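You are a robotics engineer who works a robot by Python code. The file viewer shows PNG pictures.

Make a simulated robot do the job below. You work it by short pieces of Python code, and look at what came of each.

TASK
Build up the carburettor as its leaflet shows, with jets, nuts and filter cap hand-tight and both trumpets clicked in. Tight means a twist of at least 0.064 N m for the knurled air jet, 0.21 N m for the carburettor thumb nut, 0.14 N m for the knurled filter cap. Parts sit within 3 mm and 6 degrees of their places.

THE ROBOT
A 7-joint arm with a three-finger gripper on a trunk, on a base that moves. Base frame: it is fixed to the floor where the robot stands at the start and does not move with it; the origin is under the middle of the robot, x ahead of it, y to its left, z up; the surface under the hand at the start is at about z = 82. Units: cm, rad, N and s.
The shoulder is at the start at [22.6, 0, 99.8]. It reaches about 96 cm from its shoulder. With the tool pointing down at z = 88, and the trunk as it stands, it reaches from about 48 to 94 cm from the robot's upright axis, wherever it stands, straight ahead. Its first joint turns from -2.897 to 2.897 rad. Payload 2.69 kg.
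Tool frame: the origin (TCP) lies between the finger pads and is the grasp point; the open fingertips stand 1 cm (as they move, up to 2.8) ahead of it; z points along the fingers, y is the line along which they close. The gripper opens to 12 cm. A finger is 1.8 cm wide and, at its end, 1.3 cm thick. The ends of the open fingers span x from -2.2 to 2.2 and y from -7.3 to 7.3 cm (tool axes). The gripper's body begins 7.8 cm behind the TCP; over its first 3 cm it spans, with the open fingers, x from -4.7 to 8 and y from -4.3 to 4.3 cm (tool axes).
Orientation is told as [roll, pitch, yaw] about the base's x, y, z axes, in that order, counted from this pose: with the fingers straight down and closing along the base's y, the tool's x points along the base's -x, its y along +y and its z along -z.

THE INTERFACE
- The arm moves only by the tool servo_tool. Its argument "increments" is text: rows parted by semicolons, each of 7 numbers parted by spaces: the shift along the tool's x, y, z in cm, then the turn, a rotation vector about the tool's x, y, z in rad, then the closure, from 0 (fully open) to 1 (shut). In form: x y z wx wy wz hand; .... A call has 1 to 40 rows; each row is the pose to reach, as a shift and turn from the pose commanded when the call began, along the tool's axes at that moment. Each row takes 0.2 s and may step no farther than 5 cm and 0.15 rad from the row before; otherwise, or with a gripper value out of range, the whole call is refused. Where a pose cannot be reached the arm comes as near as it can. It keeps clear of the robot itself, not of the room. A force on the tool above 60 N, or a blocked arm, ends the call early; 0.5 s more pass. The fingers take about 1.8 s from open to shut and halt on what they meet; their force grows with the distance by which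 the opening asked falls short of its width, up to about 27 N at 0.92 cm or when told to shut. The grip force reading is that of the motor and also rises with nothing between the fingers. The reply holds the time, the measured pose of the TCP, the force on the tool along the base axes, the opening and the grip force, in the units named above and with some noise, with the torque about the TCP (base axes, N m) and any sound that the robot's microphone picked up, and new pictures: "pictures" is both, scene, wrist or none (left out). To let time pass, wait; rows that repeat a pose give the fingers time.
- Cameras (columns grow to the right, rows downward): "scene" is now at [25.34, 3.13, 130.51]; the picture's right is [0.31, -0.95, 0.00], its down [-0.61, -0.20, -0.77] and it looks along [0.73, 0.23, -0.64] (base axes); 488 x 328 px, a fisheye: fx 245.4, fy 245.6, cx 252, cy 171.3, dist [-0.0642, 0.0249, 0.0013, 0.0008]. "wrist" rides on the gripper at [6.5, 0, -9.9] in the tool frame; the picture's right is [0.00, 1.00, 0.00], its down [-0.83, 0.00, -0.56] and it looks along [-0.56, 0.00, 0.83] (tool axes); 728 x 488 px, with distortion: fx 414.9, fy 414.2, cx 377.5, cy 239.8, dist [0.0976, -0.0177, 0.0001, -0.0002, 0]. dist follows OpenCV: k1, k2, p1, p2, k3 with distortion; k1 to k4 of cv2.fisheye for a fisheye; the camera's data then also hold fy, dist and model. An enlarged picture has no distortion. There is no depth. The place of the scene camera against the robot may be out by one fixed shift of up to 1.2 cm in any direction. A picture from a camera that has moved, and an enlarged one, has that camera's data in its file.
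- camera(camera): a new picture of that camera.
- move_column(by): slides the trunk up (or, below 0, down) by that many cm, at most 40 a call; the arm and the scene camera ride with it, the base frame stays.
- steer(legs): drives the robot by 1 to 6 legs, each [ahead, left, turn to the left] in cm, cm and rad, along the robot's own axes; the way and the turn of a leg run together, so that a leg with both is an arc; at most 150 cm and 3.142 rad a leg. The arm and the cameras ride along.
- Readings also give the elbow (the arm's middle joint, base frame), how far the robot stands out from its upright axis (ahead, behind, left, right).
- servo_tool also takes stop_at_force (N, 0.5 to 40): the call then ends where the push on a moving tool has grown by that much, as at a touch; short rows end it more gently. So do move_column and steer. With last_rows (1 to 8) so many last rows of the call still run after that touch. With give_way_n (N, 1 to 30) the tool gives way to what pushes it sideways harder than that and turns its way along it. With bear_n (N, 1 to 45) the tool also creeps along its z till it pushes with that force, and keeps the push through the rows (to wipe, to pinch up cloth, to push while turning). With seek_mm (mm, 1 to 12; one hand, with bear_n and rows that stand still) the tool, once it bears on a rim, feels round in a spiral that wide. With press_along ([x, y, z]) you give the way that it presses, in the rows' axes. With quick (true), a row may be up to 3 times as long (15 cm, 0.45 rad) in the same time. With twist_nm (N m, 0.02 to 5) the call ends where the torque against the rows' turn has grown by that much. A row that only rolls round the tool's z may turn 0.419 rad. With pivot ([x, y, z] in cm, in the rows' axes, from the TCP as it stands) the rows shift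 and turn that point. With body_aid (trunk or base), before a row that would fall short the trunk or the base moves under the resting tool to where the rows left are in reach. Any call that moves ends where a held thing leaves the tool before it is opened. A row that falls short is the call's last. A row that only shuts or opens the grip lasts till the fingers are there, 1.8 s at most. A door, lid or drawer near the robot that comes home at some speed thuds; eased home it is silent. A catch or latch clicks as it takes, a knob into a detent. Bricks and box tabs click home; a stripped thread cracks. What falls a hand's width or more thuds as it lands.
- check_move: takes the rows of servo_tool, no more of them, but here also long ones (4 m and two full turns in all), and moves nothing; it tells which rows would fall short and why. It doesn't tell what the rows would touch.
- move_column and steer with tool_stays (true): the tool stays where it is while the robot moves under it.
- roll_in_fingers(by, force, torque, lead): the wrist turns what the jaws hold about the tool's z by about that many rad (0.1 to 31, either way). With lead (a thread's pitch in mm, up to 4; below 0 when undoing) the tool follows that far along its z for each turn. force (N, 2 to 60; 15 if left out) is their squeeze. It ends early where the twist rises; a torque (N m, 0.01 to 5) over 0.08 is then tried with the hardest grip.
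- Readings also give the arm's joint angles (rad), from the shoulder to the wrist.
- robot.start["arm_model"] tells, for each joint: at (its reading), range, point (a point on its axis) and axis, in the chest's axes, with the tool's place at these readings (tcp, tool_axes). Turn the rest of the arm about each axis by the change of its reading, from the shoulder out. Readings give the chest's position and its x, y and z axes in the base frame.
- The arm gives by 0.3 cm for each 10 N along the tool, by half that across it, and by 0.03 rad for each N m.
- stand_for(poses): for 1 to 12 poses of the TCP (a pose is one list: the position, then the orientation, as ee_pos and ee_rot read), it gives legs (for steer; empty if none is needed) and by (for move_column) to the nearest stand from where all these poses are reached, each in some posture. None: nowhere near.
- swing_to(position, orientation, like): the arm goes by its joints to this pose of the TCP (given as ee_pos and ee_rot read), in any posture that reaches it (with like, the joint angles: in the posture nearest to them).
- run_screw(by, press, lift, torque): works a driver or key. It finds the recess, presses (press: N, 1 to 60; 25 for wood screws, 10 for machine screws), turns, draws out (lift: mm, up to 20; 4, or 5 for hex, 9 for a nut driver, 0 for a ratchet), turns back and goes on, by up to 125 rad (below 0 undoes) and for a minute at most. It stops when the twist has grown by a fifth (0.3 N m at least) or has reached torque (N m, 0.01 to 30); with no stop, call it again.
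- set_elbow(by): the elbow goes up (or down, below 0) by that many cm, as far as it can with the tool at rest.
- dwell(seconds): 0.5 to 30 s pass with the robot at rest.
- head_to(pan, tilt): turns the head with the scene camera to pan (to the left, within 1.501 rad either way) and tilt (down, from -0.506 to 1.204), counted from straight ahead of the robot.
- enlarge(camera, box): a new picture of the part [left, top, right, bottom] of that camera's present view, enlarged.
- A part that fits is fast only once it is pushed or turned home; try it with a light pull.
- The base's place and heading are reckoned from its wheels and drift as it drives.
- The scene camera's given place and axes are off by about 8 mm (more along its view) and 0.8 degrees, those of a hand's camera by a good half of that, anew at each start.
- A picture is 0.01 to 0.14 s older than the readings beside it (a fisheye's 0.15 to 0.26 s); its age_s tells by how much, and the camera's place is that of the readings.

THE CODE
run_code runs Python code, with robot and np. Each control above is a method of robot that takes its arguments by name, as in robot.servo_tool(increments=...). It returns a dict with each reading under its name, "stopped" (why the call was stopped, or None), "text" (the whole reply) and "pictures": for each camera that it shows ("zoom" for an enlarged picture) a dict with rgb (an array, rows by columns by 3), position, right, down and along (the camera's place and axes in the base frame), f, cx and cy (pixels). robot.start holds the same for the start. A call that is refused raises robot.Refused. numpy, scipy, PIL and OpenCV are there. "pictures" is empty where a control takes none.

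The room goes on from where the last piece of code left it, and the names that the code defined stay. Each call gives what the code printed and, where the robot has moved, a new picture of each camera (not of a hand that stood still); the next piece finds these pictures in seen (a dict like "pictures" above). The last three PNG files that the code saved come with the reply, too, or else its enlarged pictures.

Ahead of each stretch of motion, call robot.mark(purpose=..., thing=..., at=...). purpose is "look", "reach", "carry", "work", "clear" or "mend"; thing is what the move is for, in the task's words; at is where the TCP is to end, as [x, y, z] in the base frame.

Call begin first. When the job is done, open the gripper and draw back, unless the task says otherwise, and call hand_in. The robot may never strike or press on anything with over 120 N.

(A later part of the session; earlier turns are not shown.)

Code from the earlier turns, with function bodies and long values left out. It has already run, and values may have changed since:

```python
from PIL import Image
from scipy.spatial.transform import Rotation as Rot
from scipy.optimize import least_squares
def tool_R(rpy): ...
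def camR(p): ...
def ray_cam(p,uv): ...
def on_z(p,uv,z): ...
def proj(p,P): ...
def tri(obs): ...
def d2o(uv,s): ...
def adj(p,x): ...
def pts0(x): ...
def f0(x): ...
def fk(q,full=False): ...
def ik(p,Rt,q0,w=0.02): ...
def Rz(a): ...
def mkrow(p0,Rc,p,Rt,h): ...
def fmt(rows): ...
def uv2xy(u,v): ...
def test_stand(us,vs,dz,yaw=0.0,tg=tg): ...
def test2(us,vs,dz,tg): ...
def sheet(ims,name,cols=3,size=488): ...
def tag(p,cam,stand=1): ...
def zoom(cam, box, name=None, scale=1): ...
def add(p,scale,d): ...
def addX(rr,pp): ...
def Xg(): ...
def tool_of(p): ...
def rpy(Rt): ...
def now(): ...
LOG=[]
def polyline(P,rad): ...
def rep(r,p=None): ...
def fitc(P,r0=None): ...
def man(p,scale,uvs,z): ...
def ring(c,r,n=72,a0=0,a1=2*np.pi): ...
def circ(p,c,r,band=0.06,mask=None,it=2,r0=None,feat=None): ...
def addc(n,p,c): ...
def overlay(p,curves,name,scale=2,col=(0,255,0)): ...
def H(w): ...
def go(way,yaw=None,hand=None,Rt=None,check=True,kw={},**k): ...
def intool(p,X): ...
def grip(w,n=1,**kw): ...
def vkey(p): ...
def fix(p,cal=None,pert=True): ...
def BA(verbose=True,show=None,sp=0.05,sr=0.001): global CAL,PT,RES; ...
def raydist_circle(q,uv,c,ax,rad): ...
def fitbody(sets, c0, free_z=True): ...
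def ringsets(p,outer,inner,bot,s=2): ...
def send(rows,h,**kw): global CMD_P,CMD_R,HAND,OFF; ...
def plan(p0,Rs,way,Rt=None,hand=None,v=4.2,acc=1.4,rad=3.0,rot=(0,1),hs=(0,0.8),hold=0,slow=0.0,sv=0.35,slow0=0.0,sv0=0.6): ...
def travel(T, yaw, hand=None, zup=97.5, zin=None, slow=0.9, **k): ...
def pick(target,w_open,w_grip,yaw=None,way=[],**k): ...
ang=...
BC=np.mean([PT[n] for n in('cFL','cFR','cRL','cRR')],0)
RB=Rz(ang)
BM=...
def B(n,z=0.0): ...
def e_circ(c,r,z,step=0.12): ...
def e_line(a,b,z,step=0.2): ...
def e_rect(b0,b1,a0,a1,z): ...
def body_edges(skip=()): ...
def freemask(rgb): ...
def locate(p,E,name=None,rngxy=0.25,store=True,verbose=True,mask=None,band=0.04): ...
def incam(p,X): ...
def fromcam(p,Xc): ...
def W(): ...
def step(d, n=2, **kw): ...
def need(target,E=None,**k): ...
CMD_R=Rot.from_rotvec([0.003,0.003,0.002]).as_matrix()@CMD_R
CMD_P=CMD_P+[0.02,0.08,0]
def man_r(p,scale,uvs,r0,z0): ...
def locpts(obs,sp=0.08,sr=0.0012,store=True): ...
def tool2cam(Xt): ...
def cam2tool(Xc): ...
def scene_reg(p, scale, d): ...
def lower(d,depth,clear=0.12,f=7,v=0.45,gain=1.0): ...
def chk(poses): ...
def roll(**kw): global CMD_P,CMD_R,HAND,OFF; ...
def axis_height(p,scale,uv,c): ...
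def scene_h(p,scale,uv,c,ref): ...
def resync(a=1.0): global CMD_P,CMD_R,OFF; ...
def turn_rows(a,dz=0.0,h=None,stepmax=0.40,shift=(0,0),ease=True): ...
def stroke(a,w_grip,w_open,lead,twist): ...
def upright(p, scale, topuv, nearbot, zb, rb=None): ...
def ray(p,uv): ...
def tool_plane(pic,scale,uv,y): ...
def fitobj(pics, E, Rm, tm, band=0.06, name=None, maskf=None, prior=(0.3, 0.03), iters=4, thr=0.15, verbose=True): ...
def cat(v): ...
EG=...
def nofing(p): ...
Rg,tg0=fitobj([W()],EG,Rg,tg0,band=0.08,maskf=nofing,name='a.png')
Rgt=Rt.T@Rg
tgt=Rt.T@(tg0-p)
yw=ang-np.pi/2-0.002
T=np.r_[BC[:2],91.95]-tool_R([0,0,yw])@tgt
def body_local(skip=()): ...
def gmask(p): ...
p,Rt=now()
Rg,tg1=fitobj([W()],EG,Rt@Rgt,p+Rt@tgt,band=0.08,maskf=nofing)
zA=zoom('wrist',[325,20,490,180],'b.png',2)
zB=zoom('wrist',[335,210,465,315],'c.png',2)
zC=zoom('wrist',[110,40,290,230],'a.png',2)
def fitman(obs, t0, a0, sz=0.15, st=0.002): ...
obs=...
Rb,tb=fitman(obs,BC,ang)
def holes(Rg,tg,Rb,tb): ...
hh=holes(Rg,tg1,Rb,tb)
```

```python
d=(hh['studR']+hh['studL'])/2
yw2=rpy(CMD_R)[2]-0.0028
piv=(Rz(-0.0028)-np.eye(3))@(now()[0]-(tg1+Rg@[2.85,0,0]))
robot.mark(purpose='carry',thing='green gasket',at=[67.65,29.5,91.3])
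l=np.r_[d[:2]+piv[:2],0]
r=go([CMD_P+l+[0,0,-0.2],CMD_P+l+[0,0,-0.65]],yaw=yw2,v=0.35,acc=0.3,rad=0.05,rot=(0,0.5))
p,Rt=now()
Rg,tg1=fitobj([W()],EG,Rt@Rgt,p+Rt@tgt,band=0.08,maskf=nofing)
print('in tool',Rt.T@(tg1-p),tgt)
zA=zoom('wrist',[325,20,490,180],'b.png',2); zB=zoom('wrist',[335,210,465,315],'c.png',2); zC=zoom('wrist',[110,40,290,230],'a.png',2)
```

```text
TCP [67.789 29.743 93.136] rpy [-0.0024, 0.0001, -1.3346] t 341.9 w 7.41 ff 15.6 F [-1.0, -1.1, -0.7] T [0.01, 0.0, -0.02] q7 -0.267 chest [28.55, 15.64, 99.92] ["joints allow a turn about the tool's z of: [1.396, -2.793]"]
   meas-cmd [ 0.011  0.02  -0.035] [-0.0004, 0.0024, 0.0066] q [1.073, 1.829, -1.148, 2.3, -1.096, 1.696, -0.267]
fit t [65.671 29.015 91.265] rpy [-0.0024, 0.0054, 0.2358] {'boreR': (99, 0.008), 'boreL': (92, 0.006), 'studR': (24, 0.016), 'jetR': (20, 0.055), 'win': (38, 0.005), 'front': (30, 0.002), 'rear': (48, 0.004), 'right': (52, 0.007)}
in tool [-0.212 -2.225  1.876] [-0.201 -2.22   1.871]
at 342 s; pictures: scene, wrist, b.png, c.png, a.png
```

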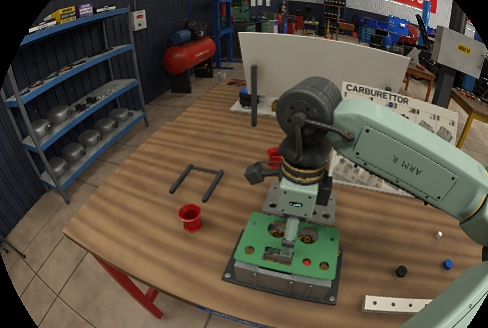

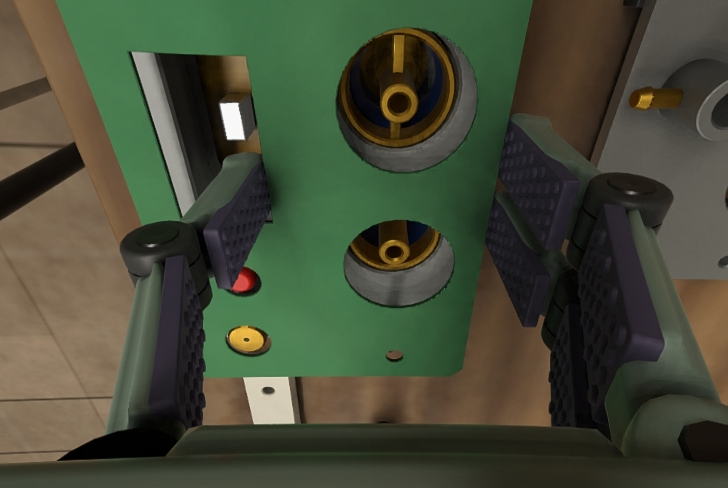

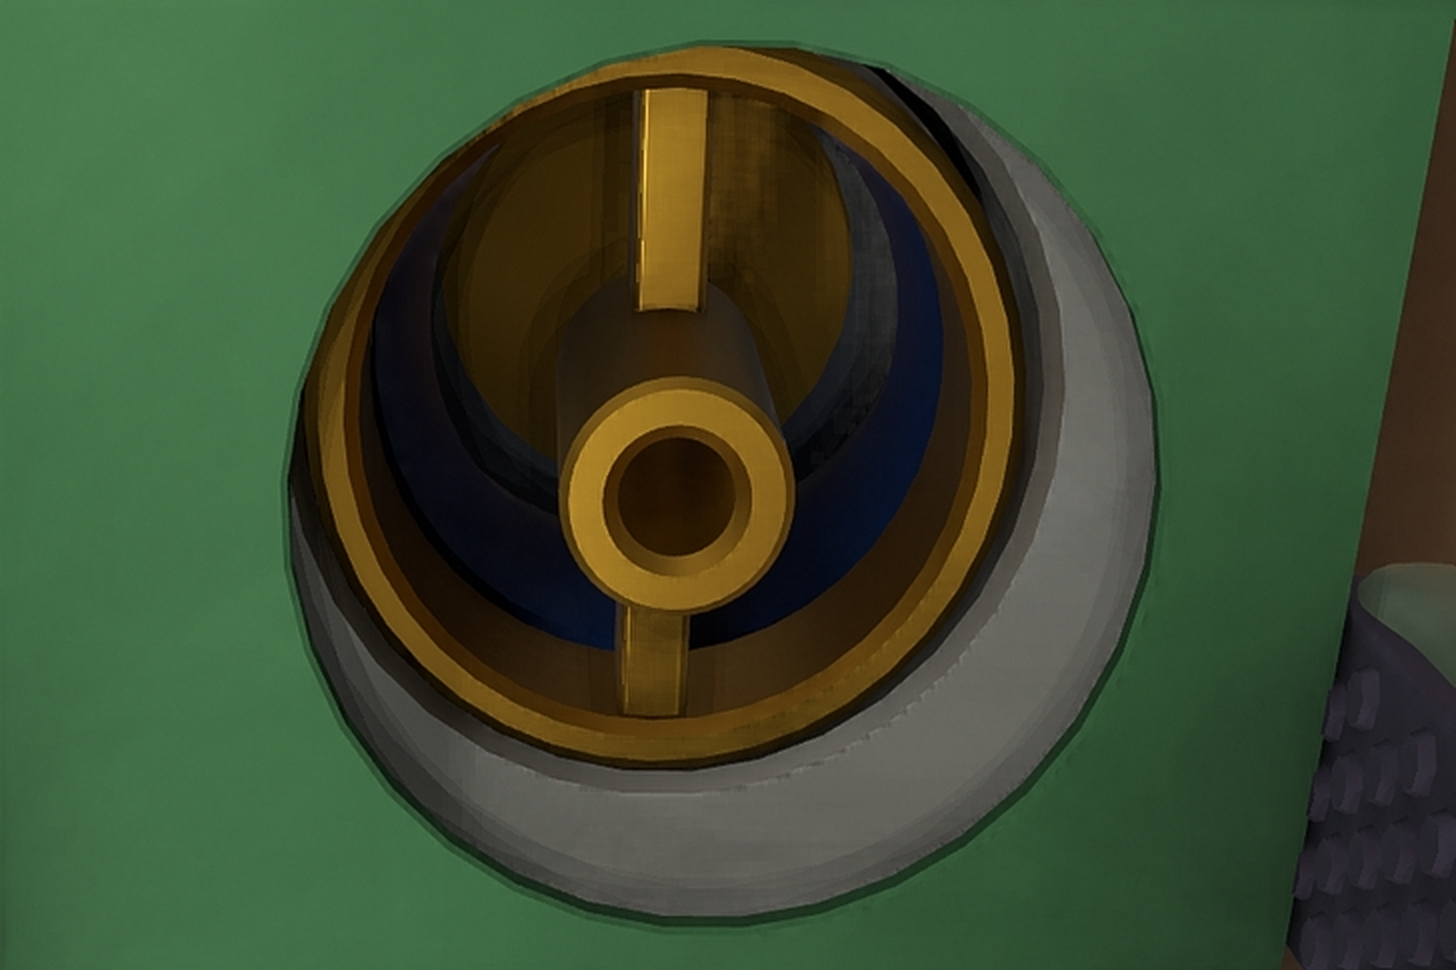

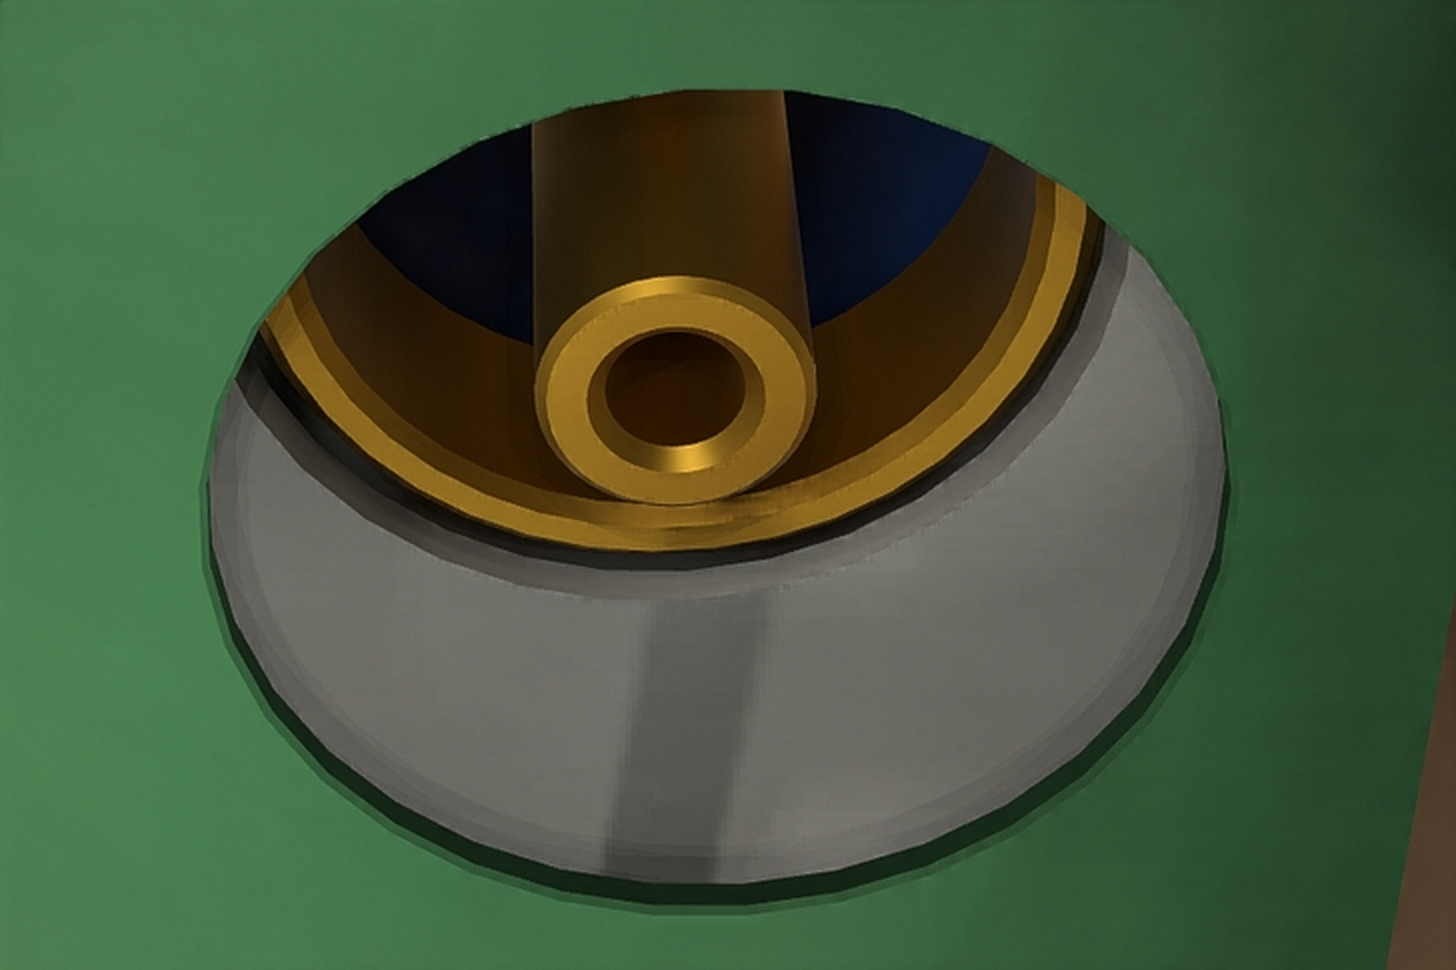

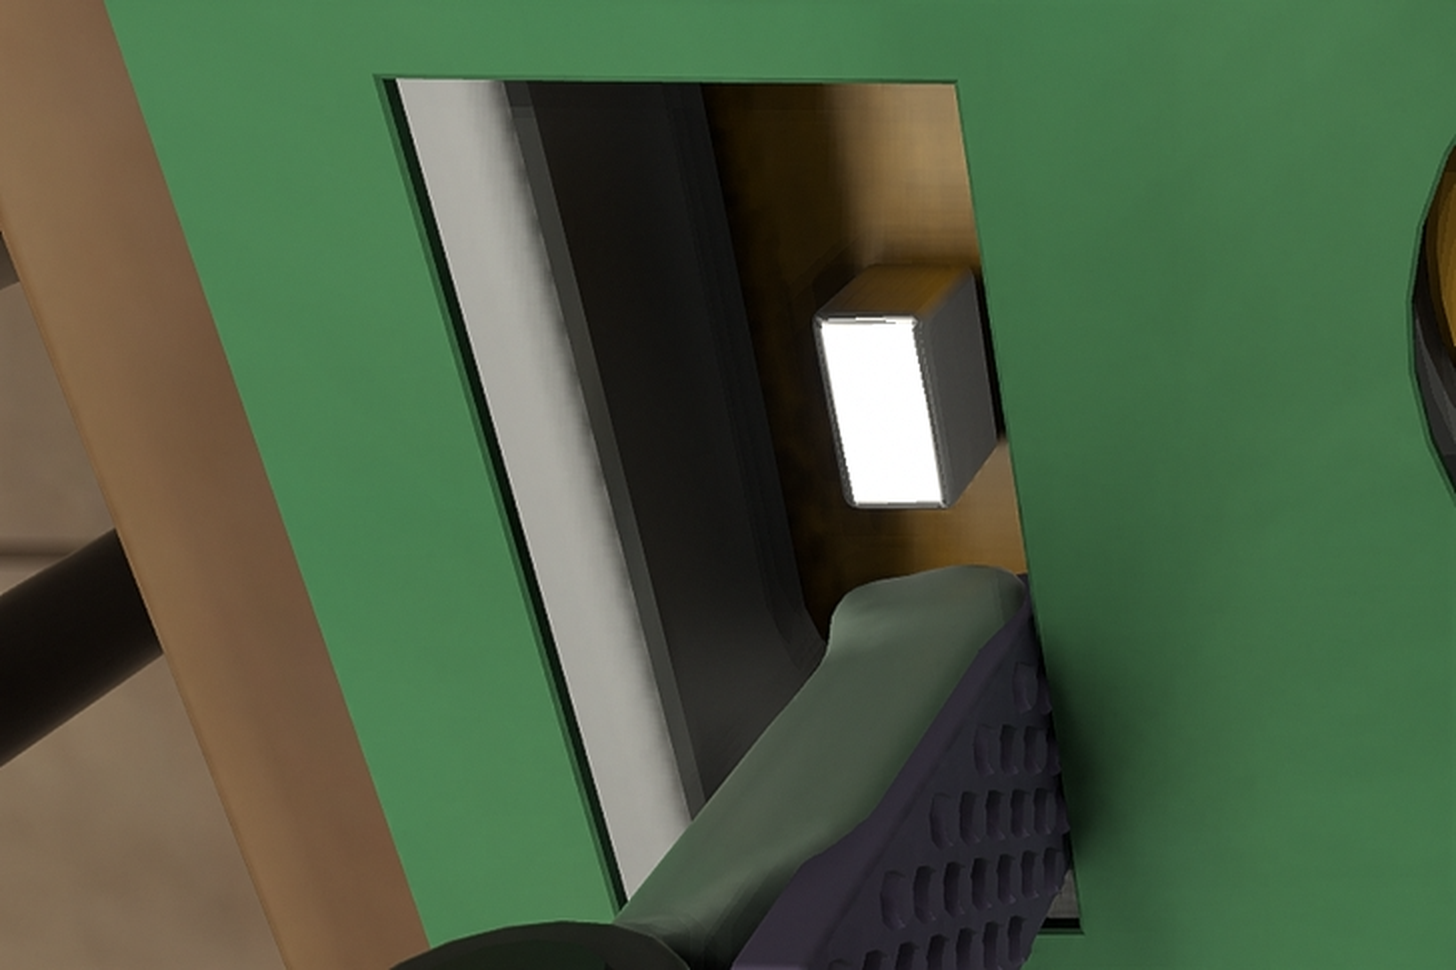

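```python
obs=[(zA,2,[(1064,385),(1057,300),(1030,215),(1050,490),(1000,605),(900,712),(780,777),(660,793),(540,778),(400,700),(345,630)],'c',(2.85,2.9,2.15,0)),
(zB,2,[(236,380),(300,462),(370,522),(480,576),(600,600),(780,588),(900,548),(1000,482),(1070,400),(1112,315),(1128,250)],'c',(2.85,-2.9,2.15,0)),
(zC,2,[(502,84),(692,818)],'b',(-4.93,0)),(zC,2,[(527,85),(705,800)],'b',(-4.83,-0.1))]
Rb,tb=fitman(obs,BC,ang)
hh=holes(Rg,tg1,Rb,tb)
zD=zoom('wrist',[215,260,420,375],'a.png',2)
```

```text
body [65.581 28.87  88.897] ang 0.2378 tilt [0.0005, 0.0001] res [ 0.    0.    0.    0.01  0.01 -0.01 -0.   -0.02  0.01  0.03  0.01 -0.01 -0.02 -0.    0.   -0.   -0.    0.02  0.02 -0.   -0.02 -0.02 -0.    0.    0.01 -0.01]
studR need (b,a,z) [-0.106 -0.115 -0.474]
studL need (b,a,z) [-0.136 -0.116 -0.43 ]
at 342 s; pictures: a.png
```

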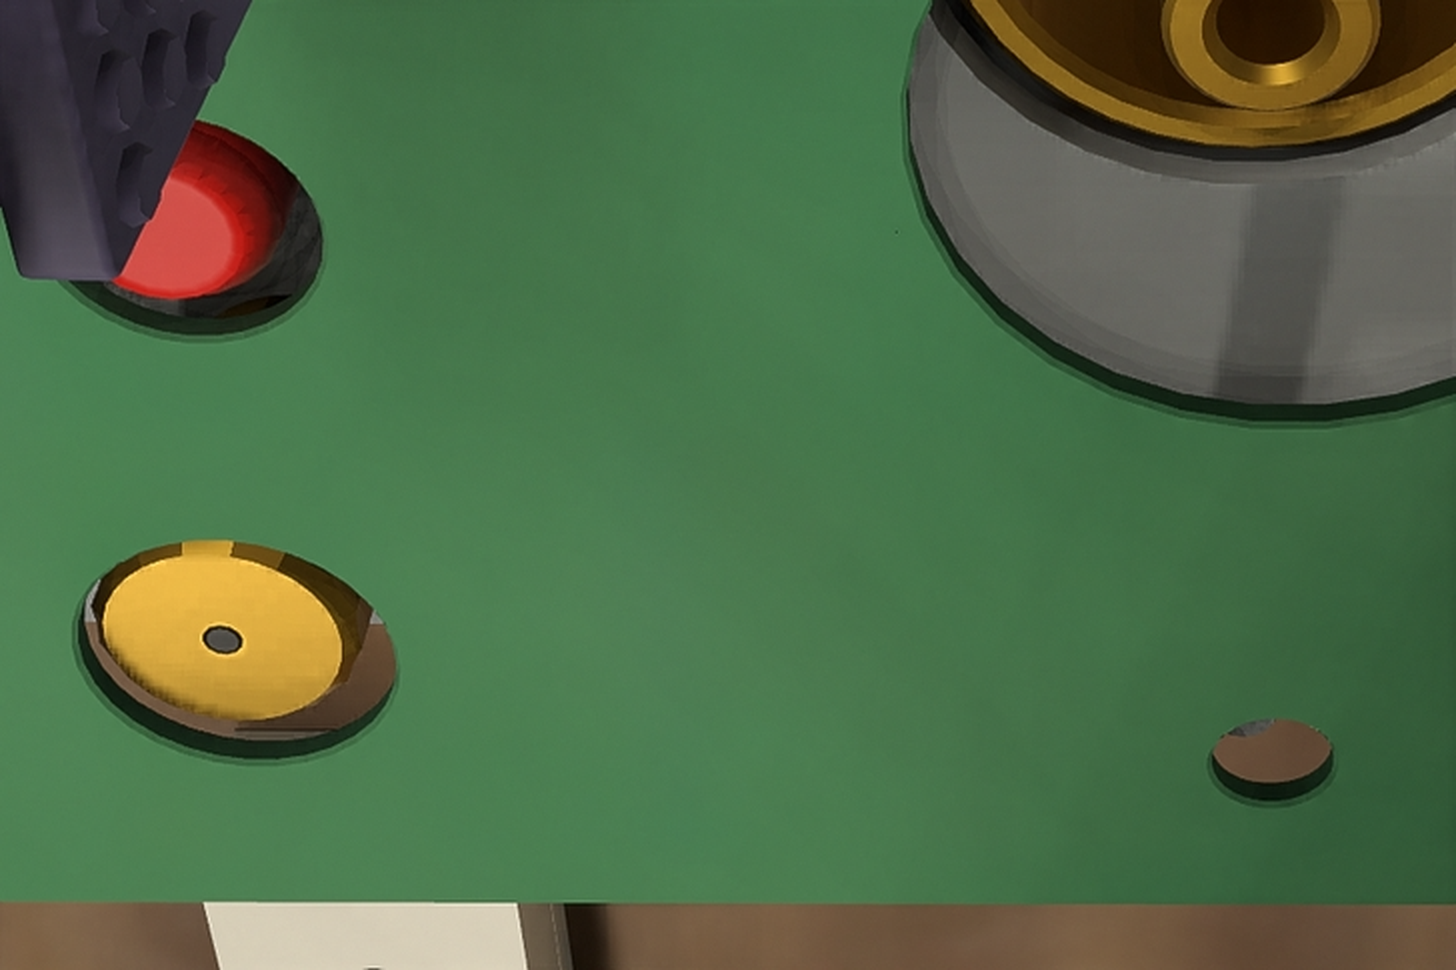

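```python
d=(hh['studR']+hh['studL'])/2; l=np.r_[d[:2]*0.9,0]
robot.mark(purpose='carry',thing='green gasket',at=[67.7,29.6,91.05])
r=go([CMD_P+l+[0,0,-0.03],CMD_P+l+[0,0,-2.1]],v=0.35,acc=0.3,rad=0.02,slow0=0.7,sv0=0.13,kw=dict(stop_at_force=3))
p,Rt=now()
Rg,tg1=fitobj([W()],EG,Rt@Rgt,p+Rt@tgt,band=0.08,maskf=nofing)
print('in tool',Rt.T@(tg1-p),tgt)
zD=zoom('wrist',[215,260,420,375],'a.png',2); z3=zoom('scene',[222,205,350,300],'c.png',2)
```

```text
TCP [67.766 29.498 91.405] rpy [-0.0007, 0.0003, -1.3345] t 344.7 w 7.41 ff 15.5 F [1.4, 1.4, -0.5] T [0.01, -0.03, -0.05] STOPPED: stopped in row 11: the force on the tool changed by as much as was asked; the commanded pose now lies on the row's line, as far along as the tool got q7 -0.262 chest [28.48, 15.83, 99.83] ["joints allow a turn about the tool's z of: [1.571, -2.793]", "stopped in row 11: the force on the tool changed by as much as was asked; the commanded pose now lies on the row's line, as far along as the tool got"]
   meas-cmd [ 0.07  -0.098 -0.033] [0.0001, 0.0007, 0.0068] q [1.082, 1.808, -1.185, 2.328, -1.133, 1.674, -0.262]
fit t [65.654 28.771 89.534] rpy [-0.002, 0.0041, 0.2358] {'boreR': (94, 0.009), 'boreL': (96, 0.007), 'studR': (19, 0.017), 'jetR': (18, 0.053), 'win': (62, 0.007), 'front': (30, 0.004), 'rear': (51, 0.003), 'right': (42, 0.005)}
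in tool [-0.213 -2.222  1.872] [-0.201 -2.22   1.871]
at 345 s; pictures: scene, wrist, a.png, c.png
```

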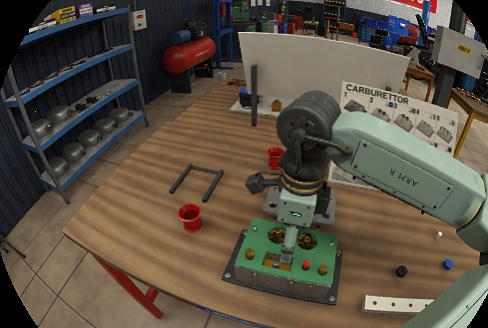

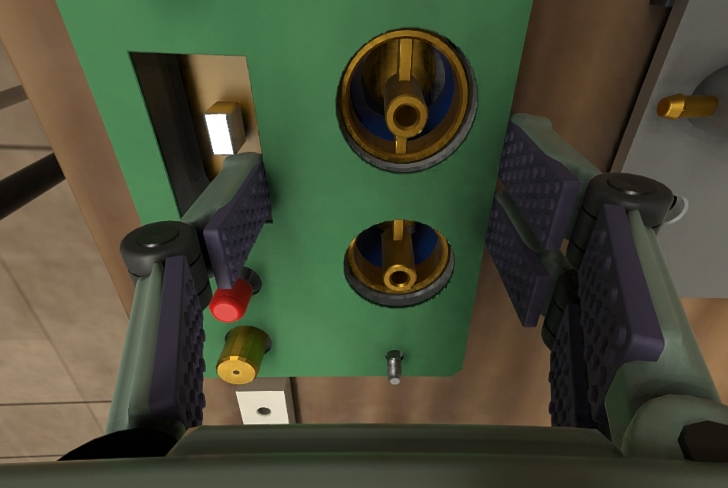

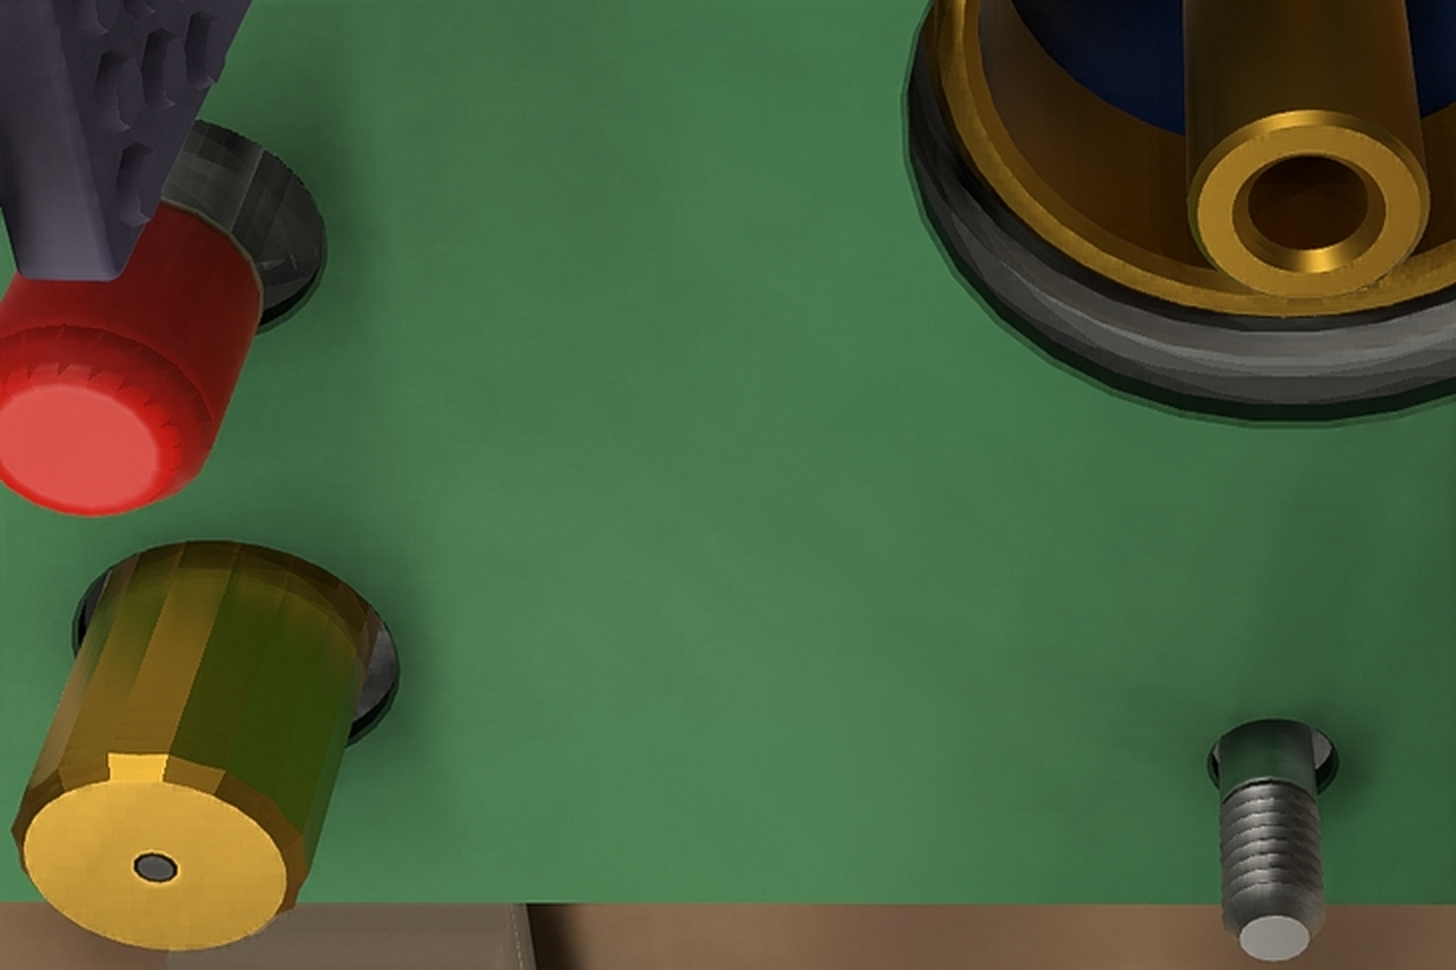

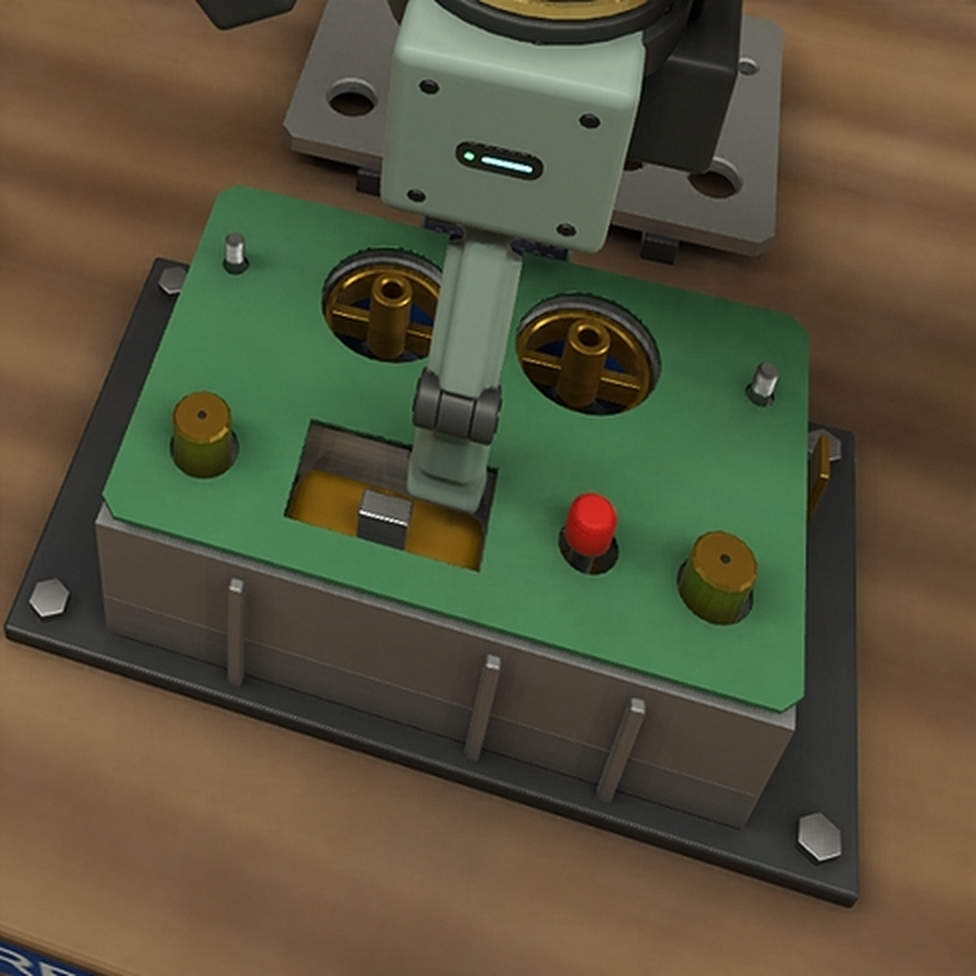

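```python
robot.mark(purpose='clear',thing='green gasket',at=[67.75,29.55,91.5])
r=send([np.r_[0,0,-0.05,0,0,0,H(8.1)],np.r_[0,0,-0.1,0,0,0,H(8.1)]],H(8.1))
print(r['text'])
z3=zoom('scene',[222,170,350,300],'c.png',2)
CVc=np.array([84,33,84.0]); cand=[]
for i,(rr_,w_) in enumerate(LOG):
    q=fix(w_); c=camR(q).T@(CVc-q['position'])
    if c[2]>5 and abs(c[0]/c[2])<0.75 and abs(c[1]/c[2])<0.5: cand.append((i,proj(q,CVc).round(0).tolist(),round(c[2],1)))
print(cand)
```

```text
TCP [67.483 29.584 91.387] rpy [-0.0011, -0.0, -1.3343] t 345.4 w 8.03 ff 0.0 F [-0.4, 0.0, 1.0] T [0.01, 0.03, 0.02] q7 -0.258 chest [28.47, 15.82, 99.84] ["joints allow a turn about the tool's z of: [1.571, -2.793]"]
   meas-cmd [-0.213 -0.012 -0.151] [-0.0003, 0.0011, 0.007] q [1.082, 1.81, -1.182, 2.332, -1.129, 1.674, -0.258]
time_s: 345.4
ee_pos: [67.47, 29.63, 91.56]
ee_rot: [-0.001, 0.001, -1.334]
contact_force: [-0.4, 0.0, 1.0]
ft_torque: [0.01, 0.03, 0.02]
gripper_width: 8.03
finger_force: 0.0
joint angles: [1.082, 1.81, -1.182, 2.332, -1.129, 1.674, -0.258]
elbow: [63.71, -5.97, 110.14]
joints allow a turn about the tool's z of: [1.571, -2.793]
trunk travel left (down, up): [-57.6, 3.7]
robot x, y, heading: [16.29, 12.68, 0.225]
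stands out: [59.8, 30.6, 30.6, 35.3]
chest position: [28.47, 15.82, 99.84]
chest axes: [[0.9741, 0.226, 0.0], [-0.226, 0.9741, 0.0], [0.0, 0.0, 1.0]]
head pan, tilt: [0.311, 0.695]
[(2, [334.0, 337.0], np.float64(29.7)), (3, [331.0, 366.0], np.float64(27.4)), (4, [331.0, 366.0], np.float64(27.4)), (7, [624.0, 240.0], np.float64(24.8)), (8, [636.0, 254.0], np.float64(23.8)), (9, [643.0, 265.0], np.float64(23.2)), (10, [643.0, 265.0], np.float64(23.2)), (13, [423.0, 348.0], np.float64(29.1)), (14, [423.0, 354.0], np.float64(28.7)), (15, [426.0, 368.0], np.float64(27.6)), (16, [426.0, 368.0], np.float64(27.6)), (17, [465.0, 362.0], np.float64(27.2)), (30, [526.0, 378.0], np.float64(31.4)), (31, [536.0, 404.0], np.float64(29.7)), (32, [536.0, 404.0], np.float64(29.6)), (35, [377.0, 406.0], np.float64(33.3)), (36, [378.0, 419.0], np.float64(32.4)), (38, [373.0, 420.0], np.float64(32.2)), (41, [553.0, 375.0], np.float64(31.0)), (42, [560.0, 386.0], np.float64(30.2)), (43, [507.0, 401.0], np.float64(31.2)), (44, [277.0, 412.0], np.float64(31.4)), (46, [275.0, 412.0], np.float64(31.3)), (48, [621.0, 367.0], np.float64(28.5)), (49, [557.0, 394.0], np.float64(29.9))]
at 345 s; pictures: scene, wrist, c.png
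```

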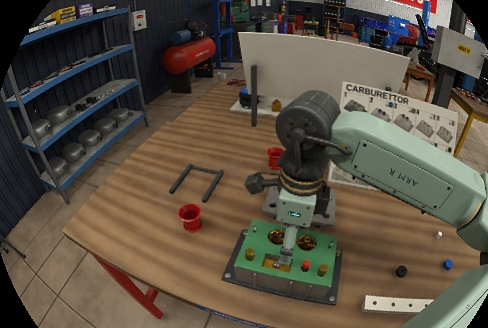

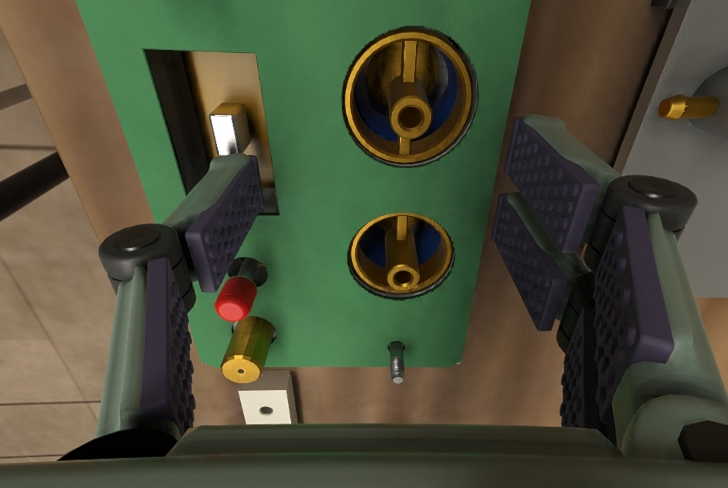

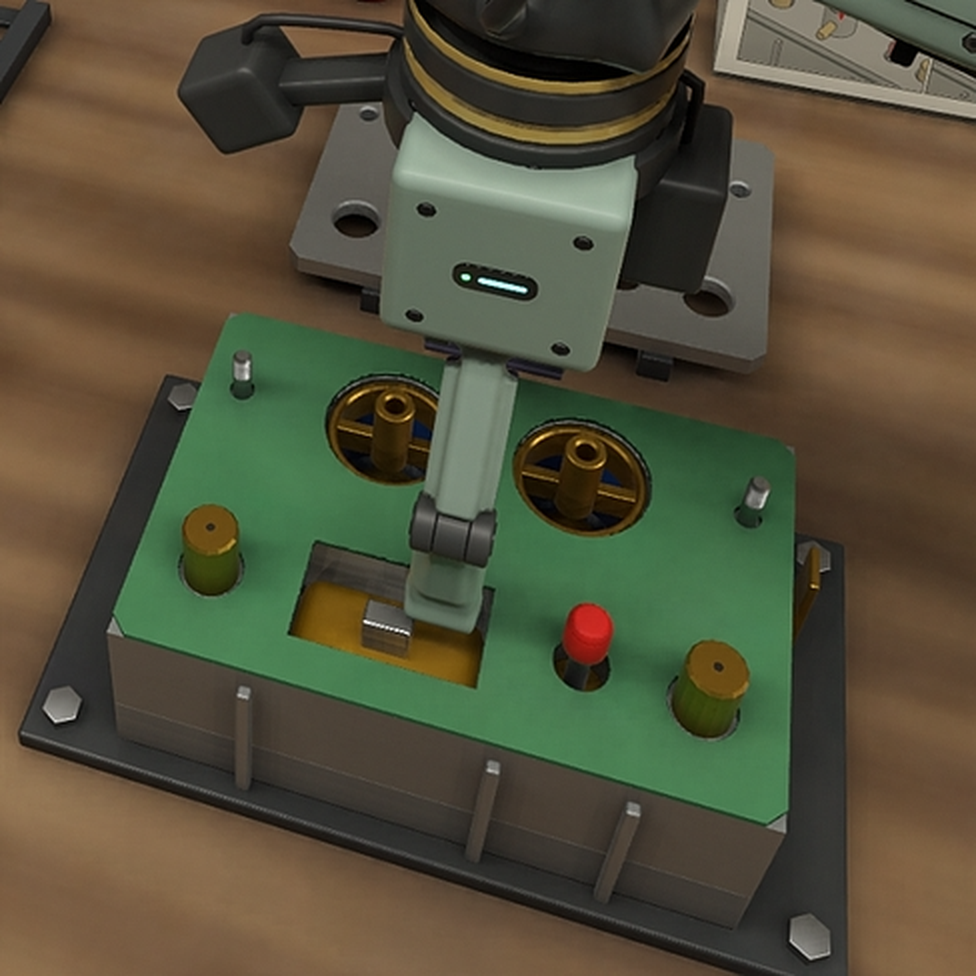

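```python
for i,nm in zip((7,17,3),'abc'):
    Image.fromarray(LOG[i][1]['rgb']).resize((1456,976),Image.LANCZOS).save(nm+'.png')
```

```text
at 345 s; pictures: a.png, b.png, c.png
```

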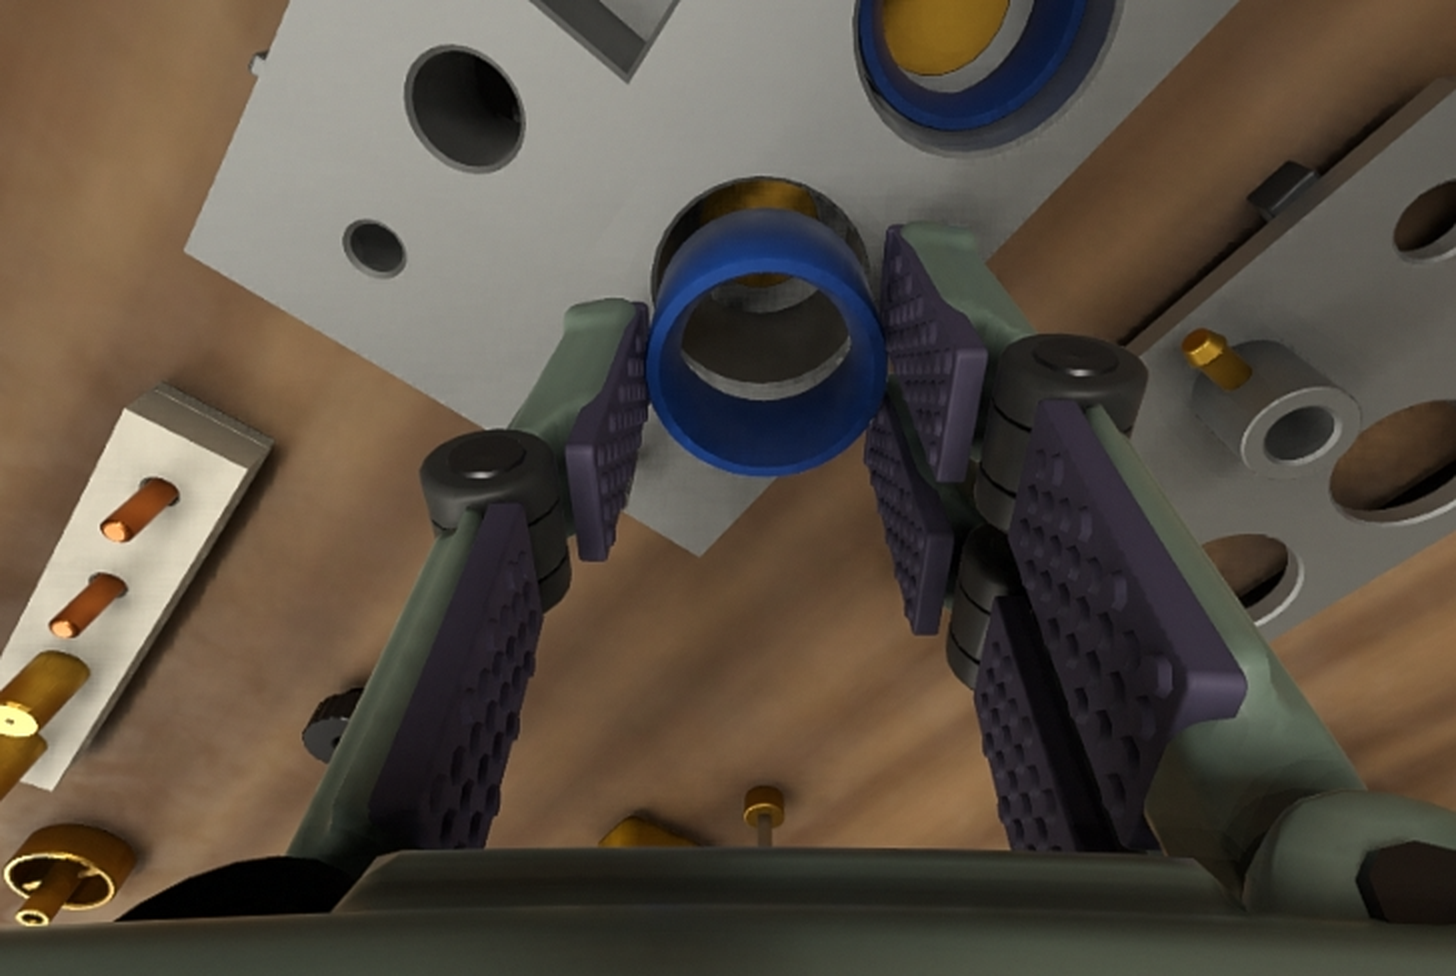

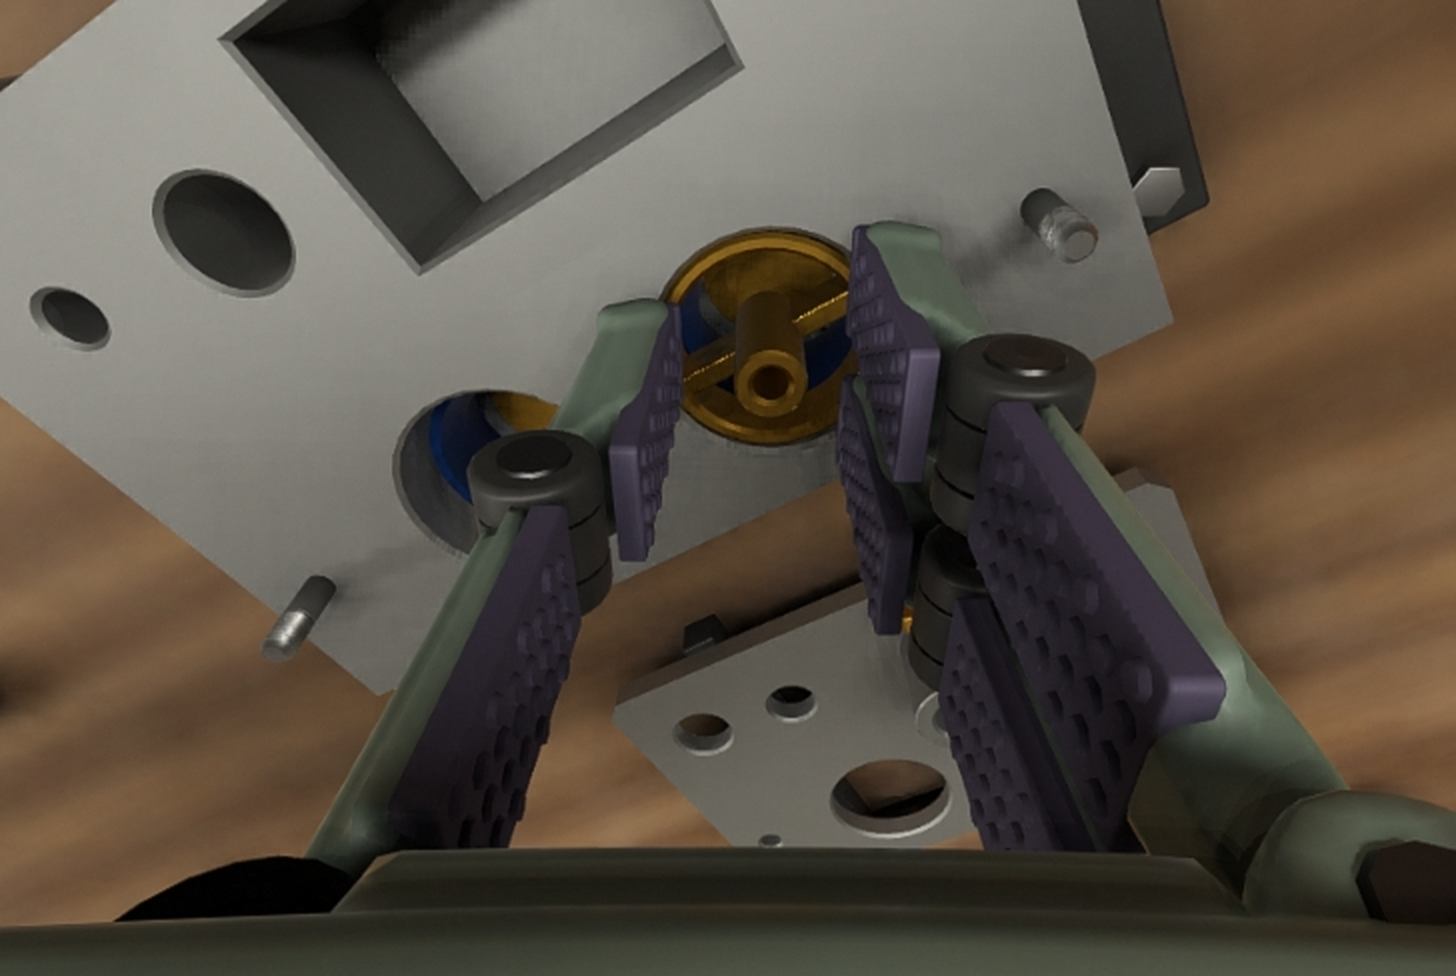

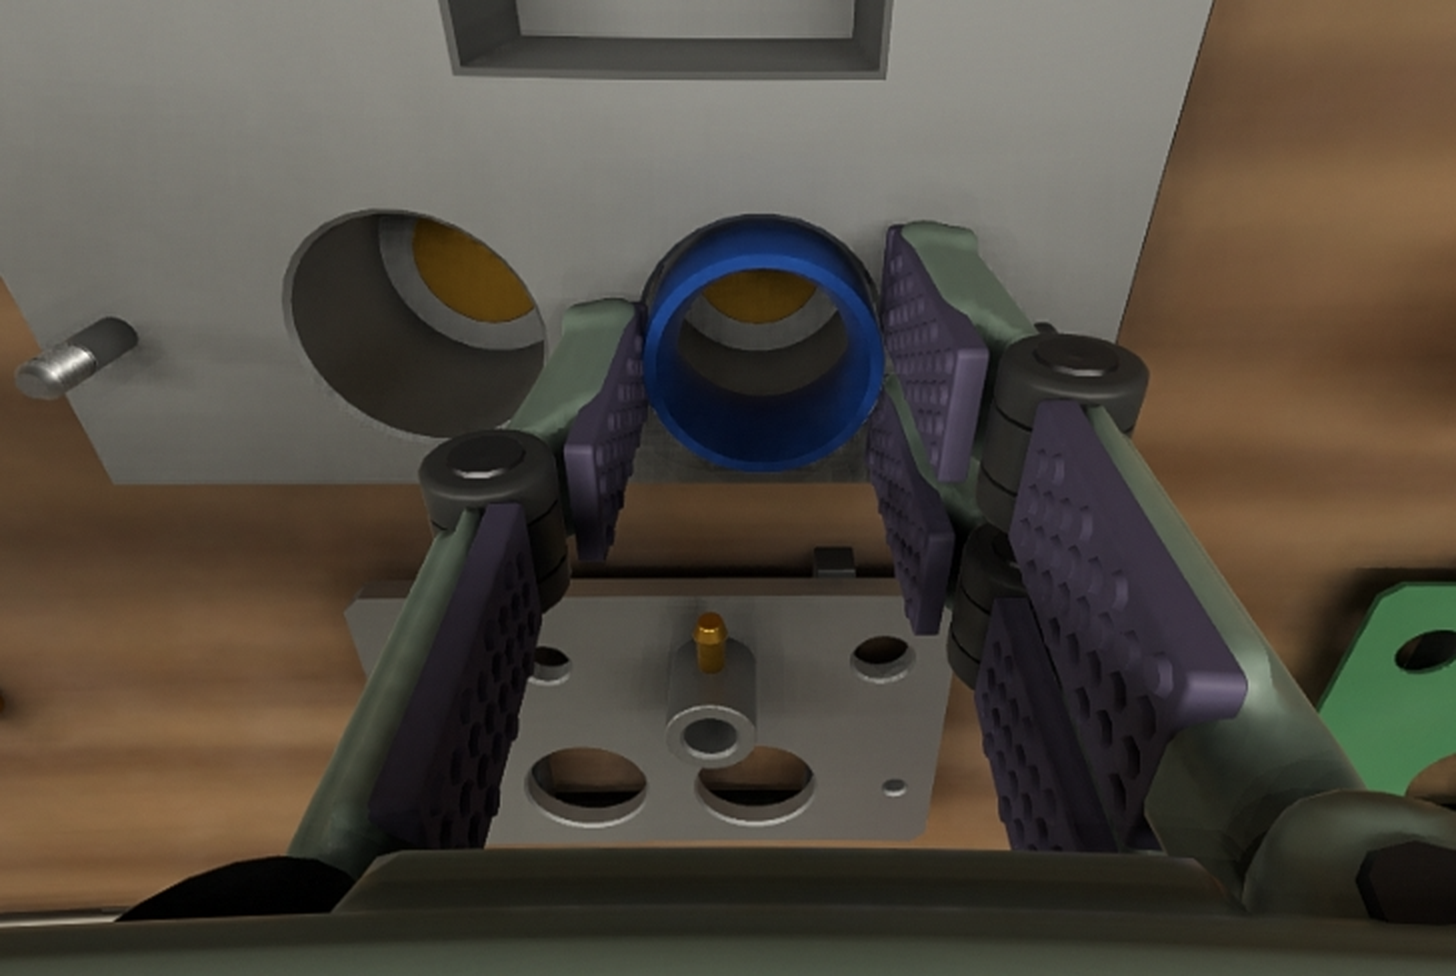

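```python
w3=LOG[3][1]; q=fix(w3)
CVC=(PT['cvStudL']+PT['cvStudR'])/2; a_=PT['cvStudL']-PT['cvStudR']; ca=np.arctan2(-a_[0],a_[1]); CVC=CVC-Rz(ca)@[2.85,0,0]; print(CVC,ca)
loc=lambda P:(Rz(-ca)@(P-CVC)).round(2).tolist()
for k,uv_ in {'FR1':(346,610),'FR2':(360,598),'front':(800,596),'RL':(925,828),'RL2':(912,838),'rear':(500,841),'studL':(894,787),'jetL':(882,659),'pump':(545,665)}.items(): print(k,loc(on_z(q,d2o(uv_,2),84.0)))
print('thick',axis_height(w3,2,(800,579),on_z(q,d2o((800,596),2),84.0)))
c,r_,e=man(w3,2,[(667,735),(712,706),(756,737),(712,767),(680,714),(744,715)],86.8); print(loc(c),r_,e)
c,r_,e=man(w3,2,[(525,786),(587,747),(648,786),(590,826),(545,757),(630,757),(545,815),(632,815)],84.0); print(loc(c),r_,e)
w7=LOG[7][1]
c,r_,e=man(w7,2,[(1241,447),(1262,408),(1310,387),(1360,410),(1340,455),(1285,477)],86.8); print(loc(c),r_,e)
print(tri([(fix(w3),d2o((710,622),2)),(fix(w7),d2o((1197,342),2))]))
```

```text
[84.04  33.157 83.988] 0.23671852638309188
FR1 [-5.52, -8.85, 0.01]
FR2 [-5.97, -8.35, 0.01]
front [-5.9, 4.17, 0.01]
RL [5.01, 8.96, 0.01]
RL2 [5.59, 8.55, 0.01]
rear [5.54, -6.25, 0.01]
studL [2.75, 7.66, 0.01]
jetL [-3.35, 6.76, 0.01]
pump [-3.18, -3.56, 0.01]
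thick (np.float64(83.24575627493556), array([-0.013,  0.037]))
[-3.21, 1.64, 2.81] 1.2579321419114364 0.010528912380505462
[2.7, -2.88, 0.01] 2.0919179989847634 0.011965304037921065
[-3.06, 1.62, 2.81] 1.2785404699466558 0.014586486805095555
(array([78.585, 33.469, 84.376]), array([0.03, 0.03]))
at 345 s; pictures: none, as the robot has not moved
```

```python
T=CVC+Rz(ca)@np.array([-0.05,-0.15,0]); T[2]=86.2
robot.mark(purpose='reach',thing='grey cover',at=[float(T[0]),float(T[1]),84.5])
r=travel(T,ca-np.pi/2-0.005,hand=0.0,zup=96.0,zin=94.0,slow0=1.0,rad=3,hs=(0.2,0.7))
Image.fromarray(W()['rgb']).resize((1456,976),Image.LANCZOS).save('a.png')
z3=zoom('scene',[222,170,350,300],'c.png',2)
```

```text
TCP [83.813 33.039 86.109] rpy [-0.0016, 0.0026, -1.3343] t 348.4 w 11.97 ff 0.1 F [0.3, 0.4, -0.2] T [0.02, 0.01, -0.05] q7 -0.56 chest [28.47, 15.82, 99.84] ["joints allow a turn about the tool's z of: [3.665, -2.443]"]
   meas-cmd [-0.214  0.04  -0.091] [0.0022, 0.0022, 0.0048] q [0.852, 1.735, -1.443, 1.852, -1.377, 1.642, -0.56]
at 348 s; pictures: scene, wrist, a.png, c.png
```

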